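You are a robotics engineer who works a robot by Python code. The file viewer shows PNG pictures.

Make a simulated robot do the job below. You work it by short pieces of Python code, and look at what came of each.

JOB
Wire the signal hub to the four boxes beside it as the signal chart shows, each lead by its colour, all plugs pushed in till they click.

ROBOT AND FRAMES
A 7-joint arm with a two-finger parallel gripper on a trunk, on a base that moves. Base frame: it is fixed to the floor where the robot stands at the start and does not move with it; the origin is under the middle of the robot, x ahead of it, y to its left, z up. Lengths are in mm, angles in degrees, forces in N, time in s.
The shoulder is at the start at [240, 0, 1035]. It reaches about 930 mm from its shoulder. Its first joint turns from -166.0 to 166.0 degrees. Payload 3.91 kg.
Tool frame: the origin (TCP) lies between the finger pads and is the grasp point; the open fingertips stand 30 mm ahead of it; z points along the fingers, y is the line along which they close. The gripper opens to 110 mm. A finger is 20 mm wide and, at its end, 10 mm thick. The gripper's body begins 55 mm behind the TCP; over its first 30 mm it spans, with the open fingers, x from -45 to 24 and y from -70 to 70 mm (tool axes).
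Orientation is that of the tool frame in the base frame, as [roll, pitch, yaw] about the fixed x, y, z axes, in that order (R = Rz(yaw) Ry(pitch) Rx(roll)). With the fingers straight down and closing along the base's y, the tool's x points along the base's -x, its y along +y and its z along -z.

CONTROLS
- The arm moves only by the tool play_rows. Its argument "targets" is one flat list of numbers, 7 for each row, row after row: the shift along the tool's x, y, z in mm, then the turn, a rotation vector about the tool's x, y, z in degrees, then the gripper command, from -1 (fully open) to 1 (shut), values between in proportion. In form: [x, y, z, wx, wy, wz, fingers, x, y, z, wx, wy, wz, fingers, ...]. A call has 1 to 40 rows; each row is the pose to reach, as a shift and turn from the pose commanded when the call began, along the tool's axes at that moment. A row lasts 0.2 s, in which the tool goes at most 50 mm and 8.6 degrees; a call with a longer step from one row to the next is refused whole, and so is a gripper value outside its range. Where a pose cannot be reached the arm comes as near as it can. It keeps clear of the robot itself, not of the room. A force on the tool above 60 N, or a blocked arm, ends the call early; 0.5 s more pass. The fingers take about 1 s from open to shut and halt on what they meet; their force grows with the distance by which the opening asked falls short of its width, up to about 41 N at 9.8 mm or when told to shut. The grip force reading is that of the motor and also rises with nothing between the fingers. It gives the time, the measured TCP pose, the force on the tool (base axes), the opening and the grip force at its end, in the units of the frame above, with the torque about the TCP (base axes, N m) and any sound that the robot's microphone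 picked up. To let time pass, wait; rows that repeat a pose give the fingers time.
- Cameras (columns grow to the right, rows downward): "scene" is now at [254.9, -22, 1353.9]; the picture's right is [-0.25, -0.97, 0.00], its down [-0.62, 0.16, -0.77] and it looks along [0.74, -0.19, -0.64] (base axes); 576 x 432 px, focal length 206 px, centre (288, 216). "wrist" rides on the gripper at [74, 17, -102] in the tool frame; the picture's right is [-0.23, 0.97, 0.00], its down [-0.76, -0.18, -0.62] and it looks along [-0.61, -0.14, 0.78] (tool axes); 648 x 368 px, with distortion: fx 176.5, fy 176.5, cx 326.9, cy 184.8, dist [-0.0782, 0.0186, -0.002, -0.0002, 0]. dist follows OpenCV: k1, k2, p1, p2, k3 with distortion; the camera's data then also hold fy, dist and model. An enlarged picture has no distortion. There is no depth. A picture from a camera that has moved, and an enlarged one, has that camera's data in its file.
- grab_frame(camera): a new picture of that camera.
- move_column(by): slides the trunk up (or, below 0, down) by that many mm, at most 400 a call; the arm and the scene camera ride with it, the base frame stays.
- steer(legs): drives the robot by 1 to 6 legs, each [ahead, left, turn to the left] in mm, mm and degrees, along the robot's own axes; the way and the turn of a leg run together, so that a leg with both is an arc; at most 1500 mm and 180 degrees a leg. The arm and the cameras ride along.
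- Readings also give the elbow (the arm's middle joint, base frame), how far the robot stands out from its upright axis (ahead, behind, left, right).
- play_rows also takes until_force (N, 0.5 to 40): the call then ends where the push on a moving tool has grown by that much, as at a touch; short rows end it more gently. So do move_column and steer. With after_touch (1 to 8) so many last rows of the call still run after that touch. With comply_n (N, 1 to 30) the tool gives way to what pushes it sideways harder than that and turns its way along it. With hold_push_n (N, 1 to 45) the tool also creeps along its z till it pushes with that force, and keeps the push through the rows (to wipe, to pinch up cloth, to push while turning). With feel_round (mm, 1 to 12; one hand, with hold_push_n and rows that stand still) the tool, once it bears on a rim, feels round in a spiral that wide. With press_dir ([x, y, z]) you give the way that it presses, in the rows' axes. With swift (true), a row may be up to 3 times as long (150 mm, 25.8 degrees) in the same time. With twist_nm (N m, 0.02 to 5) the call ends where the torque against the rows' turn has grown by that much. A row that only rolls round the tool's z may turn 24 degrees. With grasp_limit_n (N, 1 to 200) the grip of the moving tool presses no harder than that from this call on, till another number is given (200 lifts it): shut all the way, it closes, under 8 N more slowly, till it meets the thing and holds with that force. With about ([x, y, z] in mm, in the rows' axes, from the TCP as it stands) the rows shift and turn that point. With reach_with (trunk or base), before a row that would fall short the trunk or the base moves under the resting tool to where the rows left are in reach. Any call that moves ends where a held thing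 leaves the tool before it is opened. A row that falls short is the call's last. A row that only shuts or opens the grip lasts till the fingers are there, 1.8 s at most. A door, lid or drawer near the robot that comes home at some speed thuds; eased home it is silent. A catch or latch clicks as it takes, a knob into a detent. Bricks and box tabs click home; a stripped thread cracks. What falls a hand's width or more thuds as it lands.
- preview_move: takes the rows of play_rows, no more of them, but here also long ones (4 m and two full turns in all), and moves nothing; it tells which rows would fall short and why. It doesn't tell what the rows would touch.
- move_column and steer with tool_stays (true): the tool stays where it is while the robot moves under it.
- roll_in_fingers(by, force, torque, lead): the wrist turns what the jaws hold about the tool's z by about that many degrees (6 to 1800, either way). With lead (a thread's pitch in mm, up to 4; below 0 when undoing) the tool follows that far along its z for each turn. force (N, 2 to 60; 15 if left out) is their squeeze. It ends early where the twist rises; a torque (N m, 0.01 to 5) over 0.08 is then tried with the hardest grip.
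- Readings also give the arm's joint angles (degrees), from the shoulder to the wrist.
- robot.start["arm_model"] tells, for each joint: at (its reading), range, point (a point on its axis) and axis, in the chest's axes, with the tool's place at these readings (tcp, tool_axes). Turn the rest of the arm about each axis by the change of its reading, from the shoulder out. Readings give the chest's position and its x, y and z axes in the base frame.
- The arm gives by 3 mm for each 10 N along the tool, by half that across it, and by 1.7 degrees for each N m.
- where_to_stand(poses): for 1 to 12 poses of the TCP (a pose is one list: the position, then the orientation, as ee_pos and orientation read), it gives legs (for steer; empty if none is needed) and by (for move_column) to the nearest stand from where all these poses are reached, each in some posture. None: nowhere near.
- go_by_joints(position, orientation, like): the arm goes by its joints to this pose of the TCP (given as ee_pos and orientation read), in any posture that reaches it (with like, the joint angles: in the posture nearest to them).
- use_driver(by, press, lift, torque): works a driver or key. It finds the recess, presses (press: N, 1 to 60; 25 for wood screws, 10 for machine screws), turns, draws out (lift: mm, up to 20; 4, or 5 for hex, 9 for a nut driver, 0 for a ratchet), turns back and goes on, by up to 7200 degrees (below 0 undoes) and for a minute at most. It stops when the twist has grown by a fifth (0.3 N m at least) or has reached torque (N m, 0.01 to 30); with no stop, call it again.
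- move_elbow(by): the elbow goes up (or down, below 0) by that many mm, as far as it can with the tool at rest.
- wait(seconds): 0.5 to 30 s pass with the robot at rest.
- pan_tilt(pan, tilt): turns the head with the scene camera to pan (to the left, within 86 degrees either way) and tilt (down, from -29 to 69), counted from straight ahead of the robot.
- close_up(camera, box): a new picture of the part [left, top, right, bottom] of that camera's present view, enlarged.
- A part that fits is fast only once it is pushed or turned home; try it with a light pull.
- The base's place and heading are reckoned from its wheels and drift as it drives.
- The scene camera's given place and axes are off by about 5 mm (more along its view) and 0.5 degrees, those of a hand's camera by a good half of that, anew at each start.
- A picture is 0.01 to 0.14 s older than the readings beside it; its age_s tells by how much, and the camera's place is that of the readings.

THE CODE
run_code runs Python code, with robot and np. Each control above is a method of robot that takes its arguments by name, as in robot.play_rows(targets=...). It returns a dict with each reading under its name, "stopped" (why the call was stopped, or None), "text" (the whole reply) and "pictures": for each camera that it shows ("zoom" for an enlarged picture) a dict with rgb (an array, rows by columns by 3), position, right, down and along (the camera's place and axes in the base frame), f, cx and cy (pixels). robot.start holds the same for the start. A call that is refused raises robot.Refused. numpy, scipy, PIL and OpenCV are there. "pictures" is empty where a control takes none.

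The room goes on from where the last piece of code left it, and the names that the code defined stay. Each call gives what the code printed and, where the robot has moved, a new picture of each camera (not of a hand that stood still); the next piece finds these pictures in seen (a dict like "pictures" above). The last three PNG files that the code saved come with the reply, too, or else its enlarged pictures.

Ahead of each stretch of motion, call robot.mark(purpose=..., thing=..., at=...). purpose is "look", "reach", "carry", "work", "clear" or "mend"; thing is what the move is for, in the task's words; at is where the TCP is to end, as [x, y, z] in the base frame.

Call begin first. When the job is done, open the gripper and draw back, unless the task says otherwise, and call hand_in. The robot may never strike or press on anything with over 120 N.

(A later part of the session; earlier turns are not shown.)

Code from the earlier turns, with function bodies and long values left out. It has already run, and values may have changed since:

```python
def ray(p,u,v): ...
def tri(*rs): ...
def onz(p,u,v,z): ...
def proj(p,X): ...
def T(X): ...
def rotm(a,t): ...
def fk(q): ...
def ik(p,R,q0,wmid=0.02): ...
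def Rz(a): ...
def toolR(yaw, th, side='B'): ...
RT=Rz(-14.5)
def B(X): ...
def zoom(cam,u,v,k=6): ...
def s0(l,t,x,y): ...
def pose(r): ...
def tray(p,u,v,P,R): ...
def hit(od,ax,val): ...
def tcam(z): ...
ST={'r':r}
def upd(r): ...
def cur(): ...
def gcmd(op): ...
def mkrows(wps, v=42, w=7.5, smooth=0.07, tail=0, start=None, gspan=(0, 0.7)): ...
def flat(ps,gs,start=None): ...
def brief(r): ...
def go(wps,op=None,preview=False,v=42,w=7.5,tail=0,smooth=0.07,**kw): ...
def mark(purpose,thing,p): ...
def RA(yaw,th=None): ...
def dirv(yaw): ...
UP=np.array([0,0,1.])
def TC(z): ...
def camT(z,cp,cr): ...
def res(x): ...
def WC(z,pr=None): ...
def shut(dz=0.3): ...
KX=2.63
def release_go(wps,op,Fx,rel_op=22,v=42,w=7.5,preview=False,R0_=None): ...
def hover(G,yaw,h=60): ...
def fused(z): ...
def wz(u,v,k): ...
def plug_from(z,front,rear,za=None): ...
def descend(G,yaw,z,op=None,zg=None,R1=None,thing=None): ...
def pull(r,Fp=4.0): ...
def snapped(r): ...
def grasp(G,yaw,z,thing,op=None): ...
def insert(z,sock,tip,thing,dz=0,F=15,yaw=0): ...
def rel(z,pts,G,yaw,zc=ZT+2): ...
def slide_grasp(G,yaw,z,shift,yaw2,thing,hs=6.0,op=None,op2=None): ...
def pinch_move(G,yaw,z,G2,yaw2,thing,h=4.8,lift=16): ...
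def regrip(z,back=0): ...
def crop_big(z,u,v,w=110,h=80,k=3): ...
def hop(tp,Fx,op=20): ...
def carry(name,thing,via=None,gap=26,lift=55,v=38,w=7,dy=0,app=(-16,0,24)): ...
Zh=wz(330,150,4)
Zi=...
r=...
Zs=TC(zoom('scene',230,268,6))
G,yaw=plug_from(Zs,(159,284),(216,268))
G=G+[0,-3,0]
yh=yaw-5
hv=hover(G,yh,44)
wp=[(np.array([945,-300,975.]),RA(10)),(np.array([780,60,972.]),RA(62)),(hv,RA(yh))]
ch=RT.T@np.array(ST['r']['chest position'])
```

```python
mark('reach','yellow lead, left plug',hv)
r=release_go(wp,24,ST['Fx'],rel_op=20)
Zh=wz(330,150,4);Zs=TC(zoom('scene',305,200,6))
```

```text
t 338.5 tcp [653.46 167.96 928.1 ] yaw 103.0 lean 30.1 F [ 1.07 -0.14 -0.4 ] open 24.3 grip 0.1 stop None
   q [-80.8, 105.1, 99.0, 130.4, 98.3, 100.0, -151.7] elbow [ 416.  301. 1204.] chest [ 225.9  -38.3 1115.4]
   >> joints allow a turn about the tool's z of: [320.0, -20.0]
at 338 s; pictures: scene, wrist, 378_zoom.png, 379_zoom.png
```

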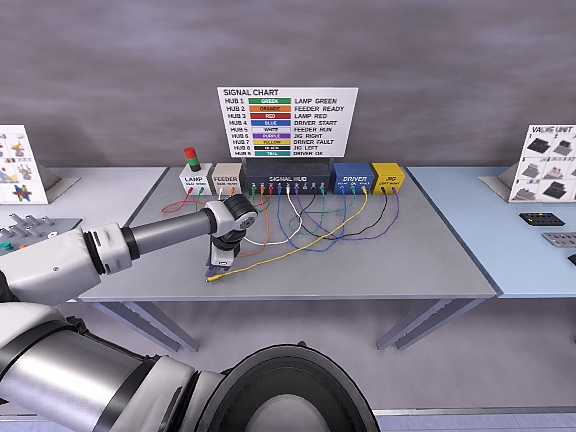

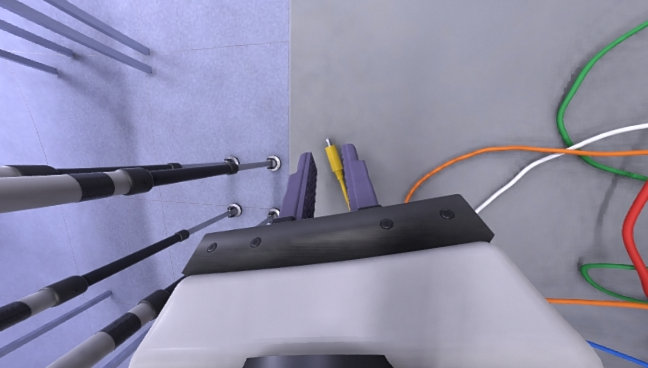

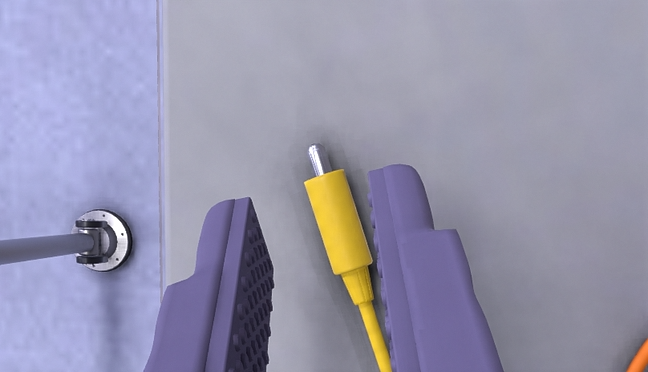

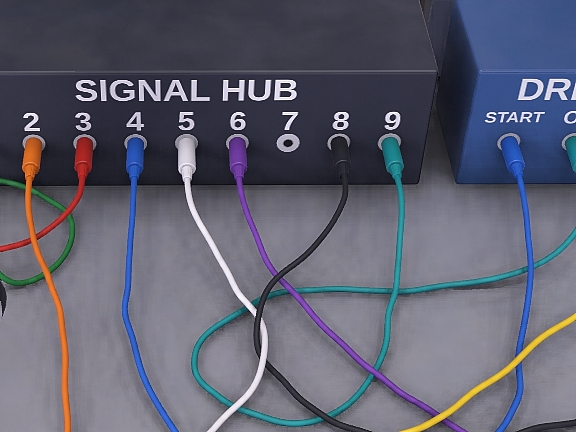

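```python
G,yaw=plug_from(Zh,(325,176),(353,268))
Zg=grasp(G,min(yaw,104),Zh,'yellow lead, left plug')
if 9.5<ST['r']['opening']<11.5:
    r=carry('hub7','yellow lead to hub 7',via=[(np.array([790,30,985.]),RA(58)),(np.array([920,-90,980.]),RA(10))],dy=-2,gap=20,app=(-10,0,28))
    Zi=wz(325,120,4);Zs=TC(zoom('scene',300,225,2.6))
```

```text
front [646.17 195.09 856.6 ] rear [655.25 169.25 856.6 ] len 27.4 yaw 109.3 G [652.53 176.98 856.6 ]
t 341.9 tcp [655.05 168.99 881.  ] yaw 104.0 lean 30.1 F [-0.17  0.27  0.2 ] open 24.3 grip 0.0 stop stopped in row 15: the force on the tool changed by as much as was asked; the commanded pose now lies on the row's line, as far along as the tool got
   q [-78.6, 101.5, 105.7, 128.9, 103.8, 97.8, -154.4] elbow [ 431.  302. 1176.] chest [ 225.8  -38.3 1115.4]
   >> joints allow a turn about the tool's z of: [330.0, -20.0]
   >> stopped in row 15: the force on the tool changed by as much as was asked; the commanded pose now lies on the row's line, as far along as the tool got
t 343.0 tcp [655.06 168.58 881.  ] yaw 104.0 lean 30.1 F [ 0.05 -0.61 -0.1 ] open 10.7 grip 41.4 stop None
   q [-78.6, 101.5, 105.7, 128.9, 103.7, 97.9, -154.5] elbow [ 431.  302. 1176.] chest [ 225.9  -38.3 1115.4]
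   >> joints allow a turn about the tool's z of: [330.0, -20.0]
t 347.5 tcp [ 987.63 -116.12  917.  ] yaw 0.3 lean 29.8 F [-0.75 -0.3  -0.7 ] open 10.6 grip 41.0 stop None
   q [-35.9, 95.4, 98.8, 88.3, 110.1, 64.4, -59.9] elbow [ 638.  142. 1142.] chest [ 225.8  -38.2 1115.4]
   >> joints allow a turn about the tool's z of: [230.0, -150.0]
at 347 s; pictures: scene, wrist, 383_zoom.png, 385_zoom.png, 386_zoom.png
```

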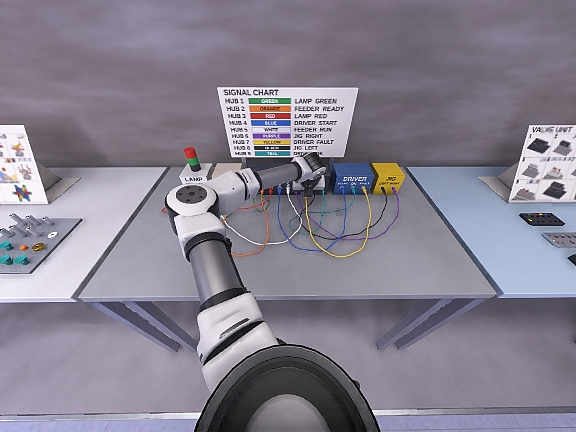

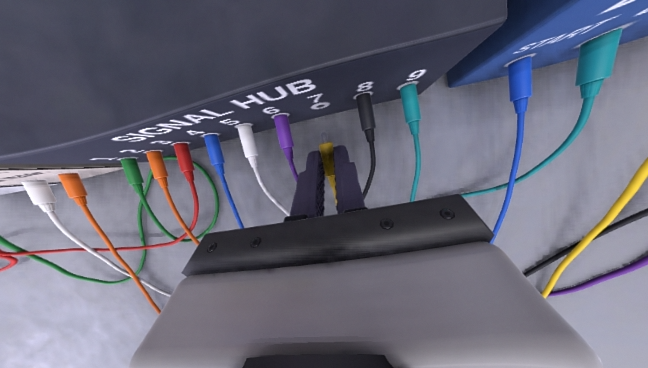

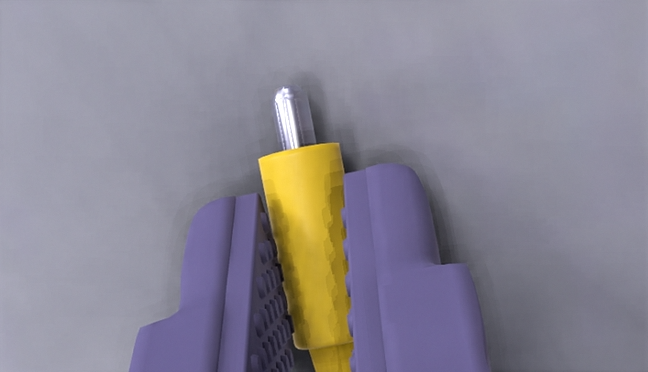

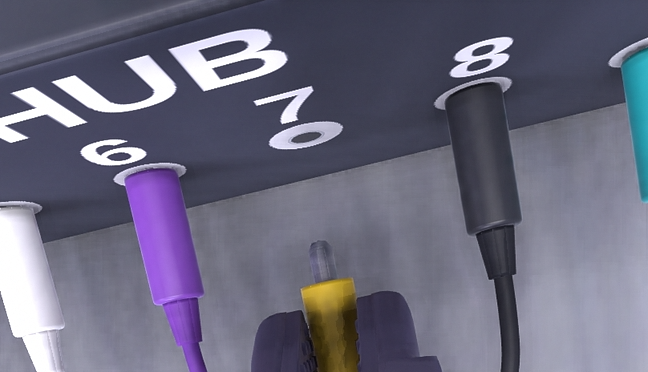

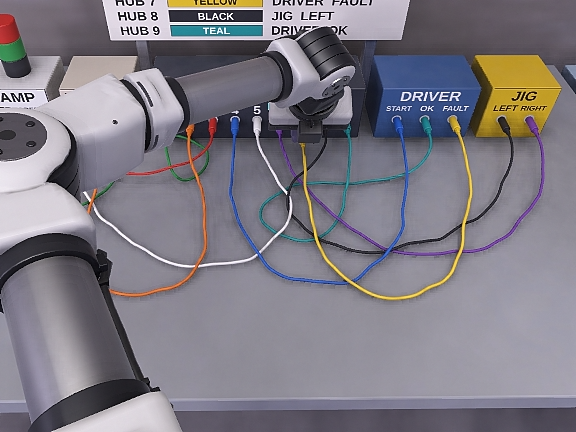

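```python
r=insert(Zi,(306,136.5),(319.5,239),'yellow plug into hub 7',dz=-0.3)
if snapped(r): r=pull(r,5.5)
Zc=wz(328,140,5);Zc2=wz(225,175,4);Zc3=wz(440,130,4)
```

```text
socket [1046.66 -116.84  890.6 ] tip [1024.95 -115.74  891.88] tip-tcp [ 37.62  -0.12 -25.  ] gap 21.6 dy -0.9 dz -1.9
t 350.8 tcp [1018.95 -117.    915.3 ] yaw -0.2 lean 29.5 F [-14.42   1.02   1.8 ] open 10.6 grip 40.9 stop None
   q [-31.9, 94.2, 98.6, 79.4, 108.1, 63.4, -54.2] elbow [ 652.  120. 1134.] chest [ 224.   -38.4 1116.2]
   >> joints allow a turn about the tool's z of: [220.0, -150.0]
   >> heard: snap
travel beyond gap 9.7
t 351.7 tcp [1018.98 -117.51  913.6 ] yaw -0.2 lean 30.7 F [ 4.84 -1.13 -0.2 ] open 10.6 grip 41.0 stop None
   q [-32.6, 94.2, 98.8, 80.8, 109.4, 62.6, -55.4] elbow [ 646.  123. 1135.] chest [ 226.3  -37.5 1115.3]
   >> mean force: [3.79, -1.78, 1.3]
   >> joints allow a turn about the tool's z of: [230.0, -150.0]
moved in pull [ 0.03 -0.51 -1.7 ]
pull 4.114955964249934
at 352 s; pictures: scene, wrist, 390_zoom.png, 391_zoom.png, 392_zoom.png
```

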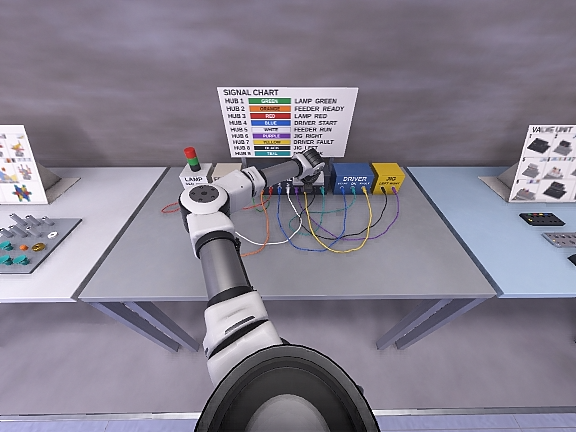

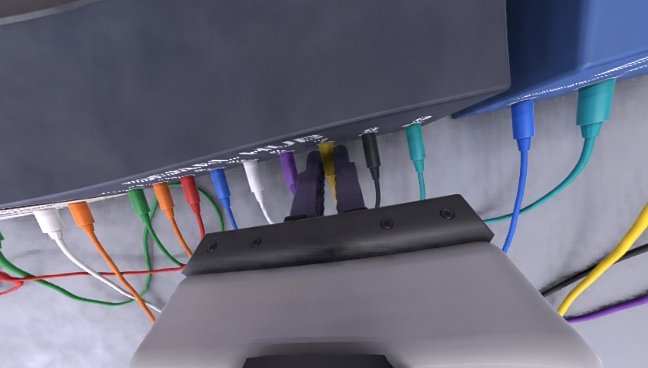

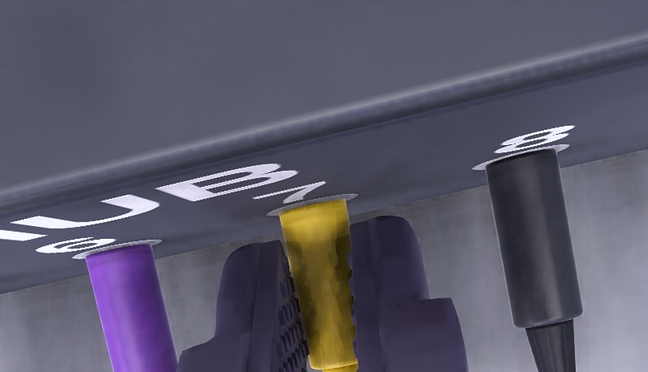

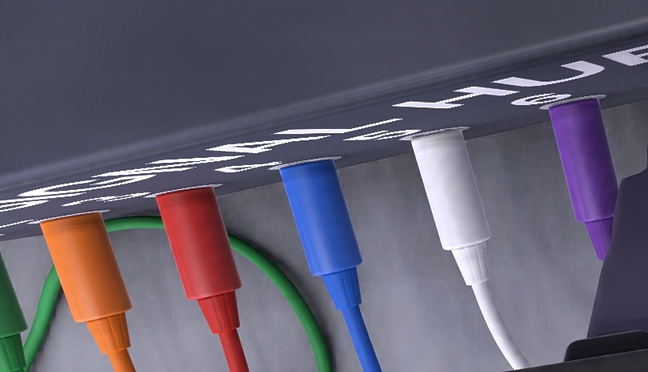

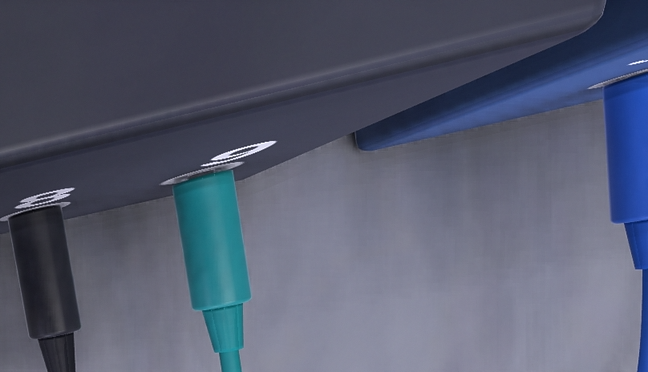

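```python
end=np.array([830,-100,1070.])
mark('clear','yellow plug in hub 7',end)
p,R=cur();R=RA(0);cmd=(p-np.array([ST['Fx']/KX,0,0]),R)
ps=mkrows([(p+[-14,0,34],R),(np.array([950,-112,1000.]),RA(0,36)),(end,RA(0,52))],v=36,w=7,start=(p,R),smooth=0.06)
g20=gcmd(20);gs=[g20+(-1-g20)*float(np.clip((i-2)/4,0,1)) for i in range(len(ps))]
r=upd(robot.play_rows(targets=flat([(p,R),(p,R)]+ps+[ps[-1]],[1.0,g20]+gs+[-1.0],start=cmd)));ST['g']=-1.0;brief(r)
Za=zoom('wrist',315,100,3);Zb=TC(zoom('scene',212,188,6));Zd=TC(zoom('scene',368,188,6))
```

```text
t 354.6 tcp [ 828.61  -97.54 1068.8 ] yaw -0.3 lean 52.1 F [-0.46  0.19  0.2 ] open 110.0 grip 0.1 stop None
   q [-59.6, 108.3, 83.8, 132.5, 125.1, 71.4, -85.6] elbow [ 534.  240. 1232.] chest [ 226.3  -37.5 1117.1]
   >> joints allow a turn about the tool's z of: [260.0, -140.0]
at 355 s; pictures: scene, wrist, 395_zoom.png, 396_zoom.png, 397_zoom.png
```

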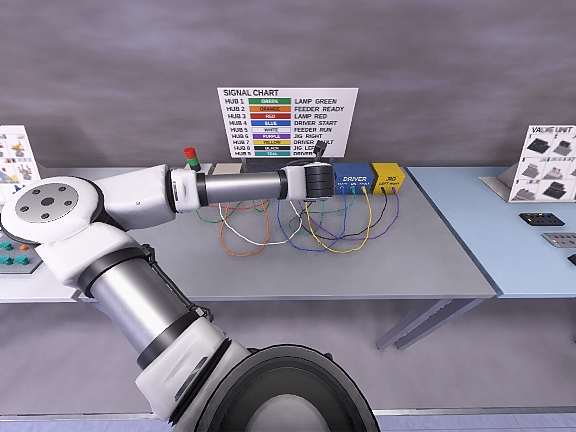

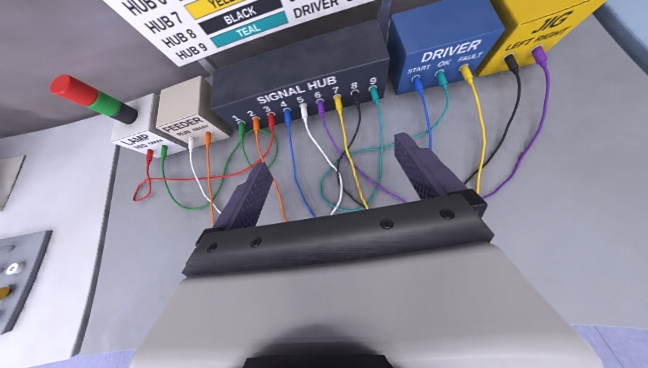

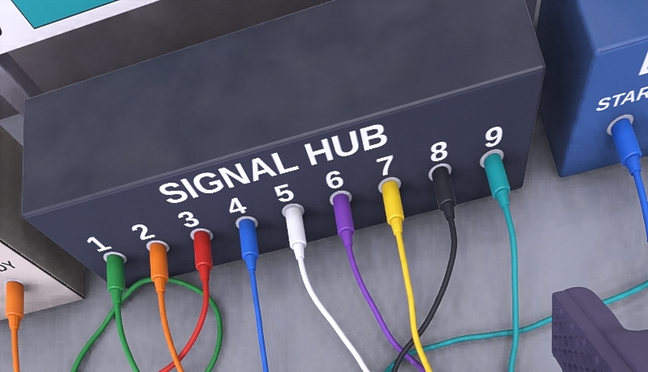

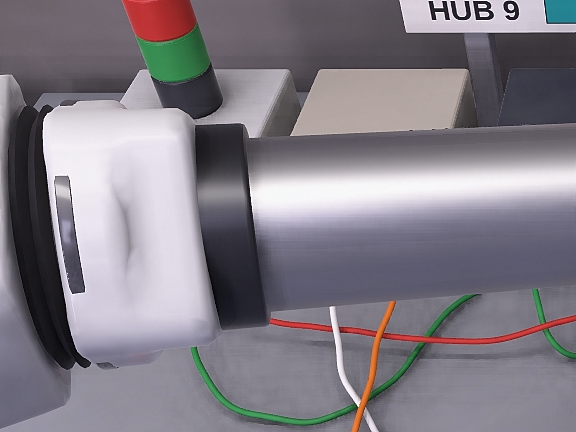

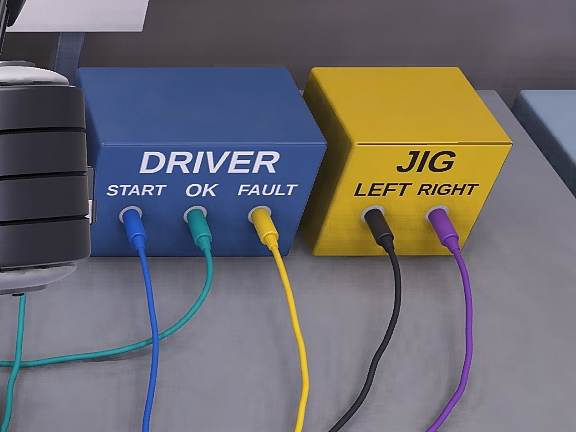

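```python
Za=zoom('wrist',180,140,5);Zb=zoom('wrist',480,68,3.5)
```

```text
at 355 s; pictures: 399_zoom.png, 400_zoom.png
```

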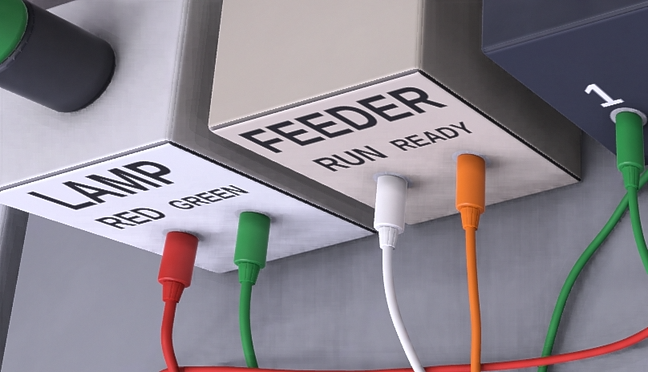

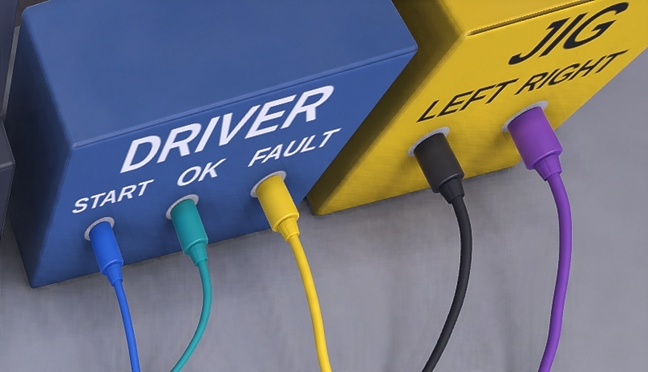

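Request:
hand_in()

```text
Handed in.
```

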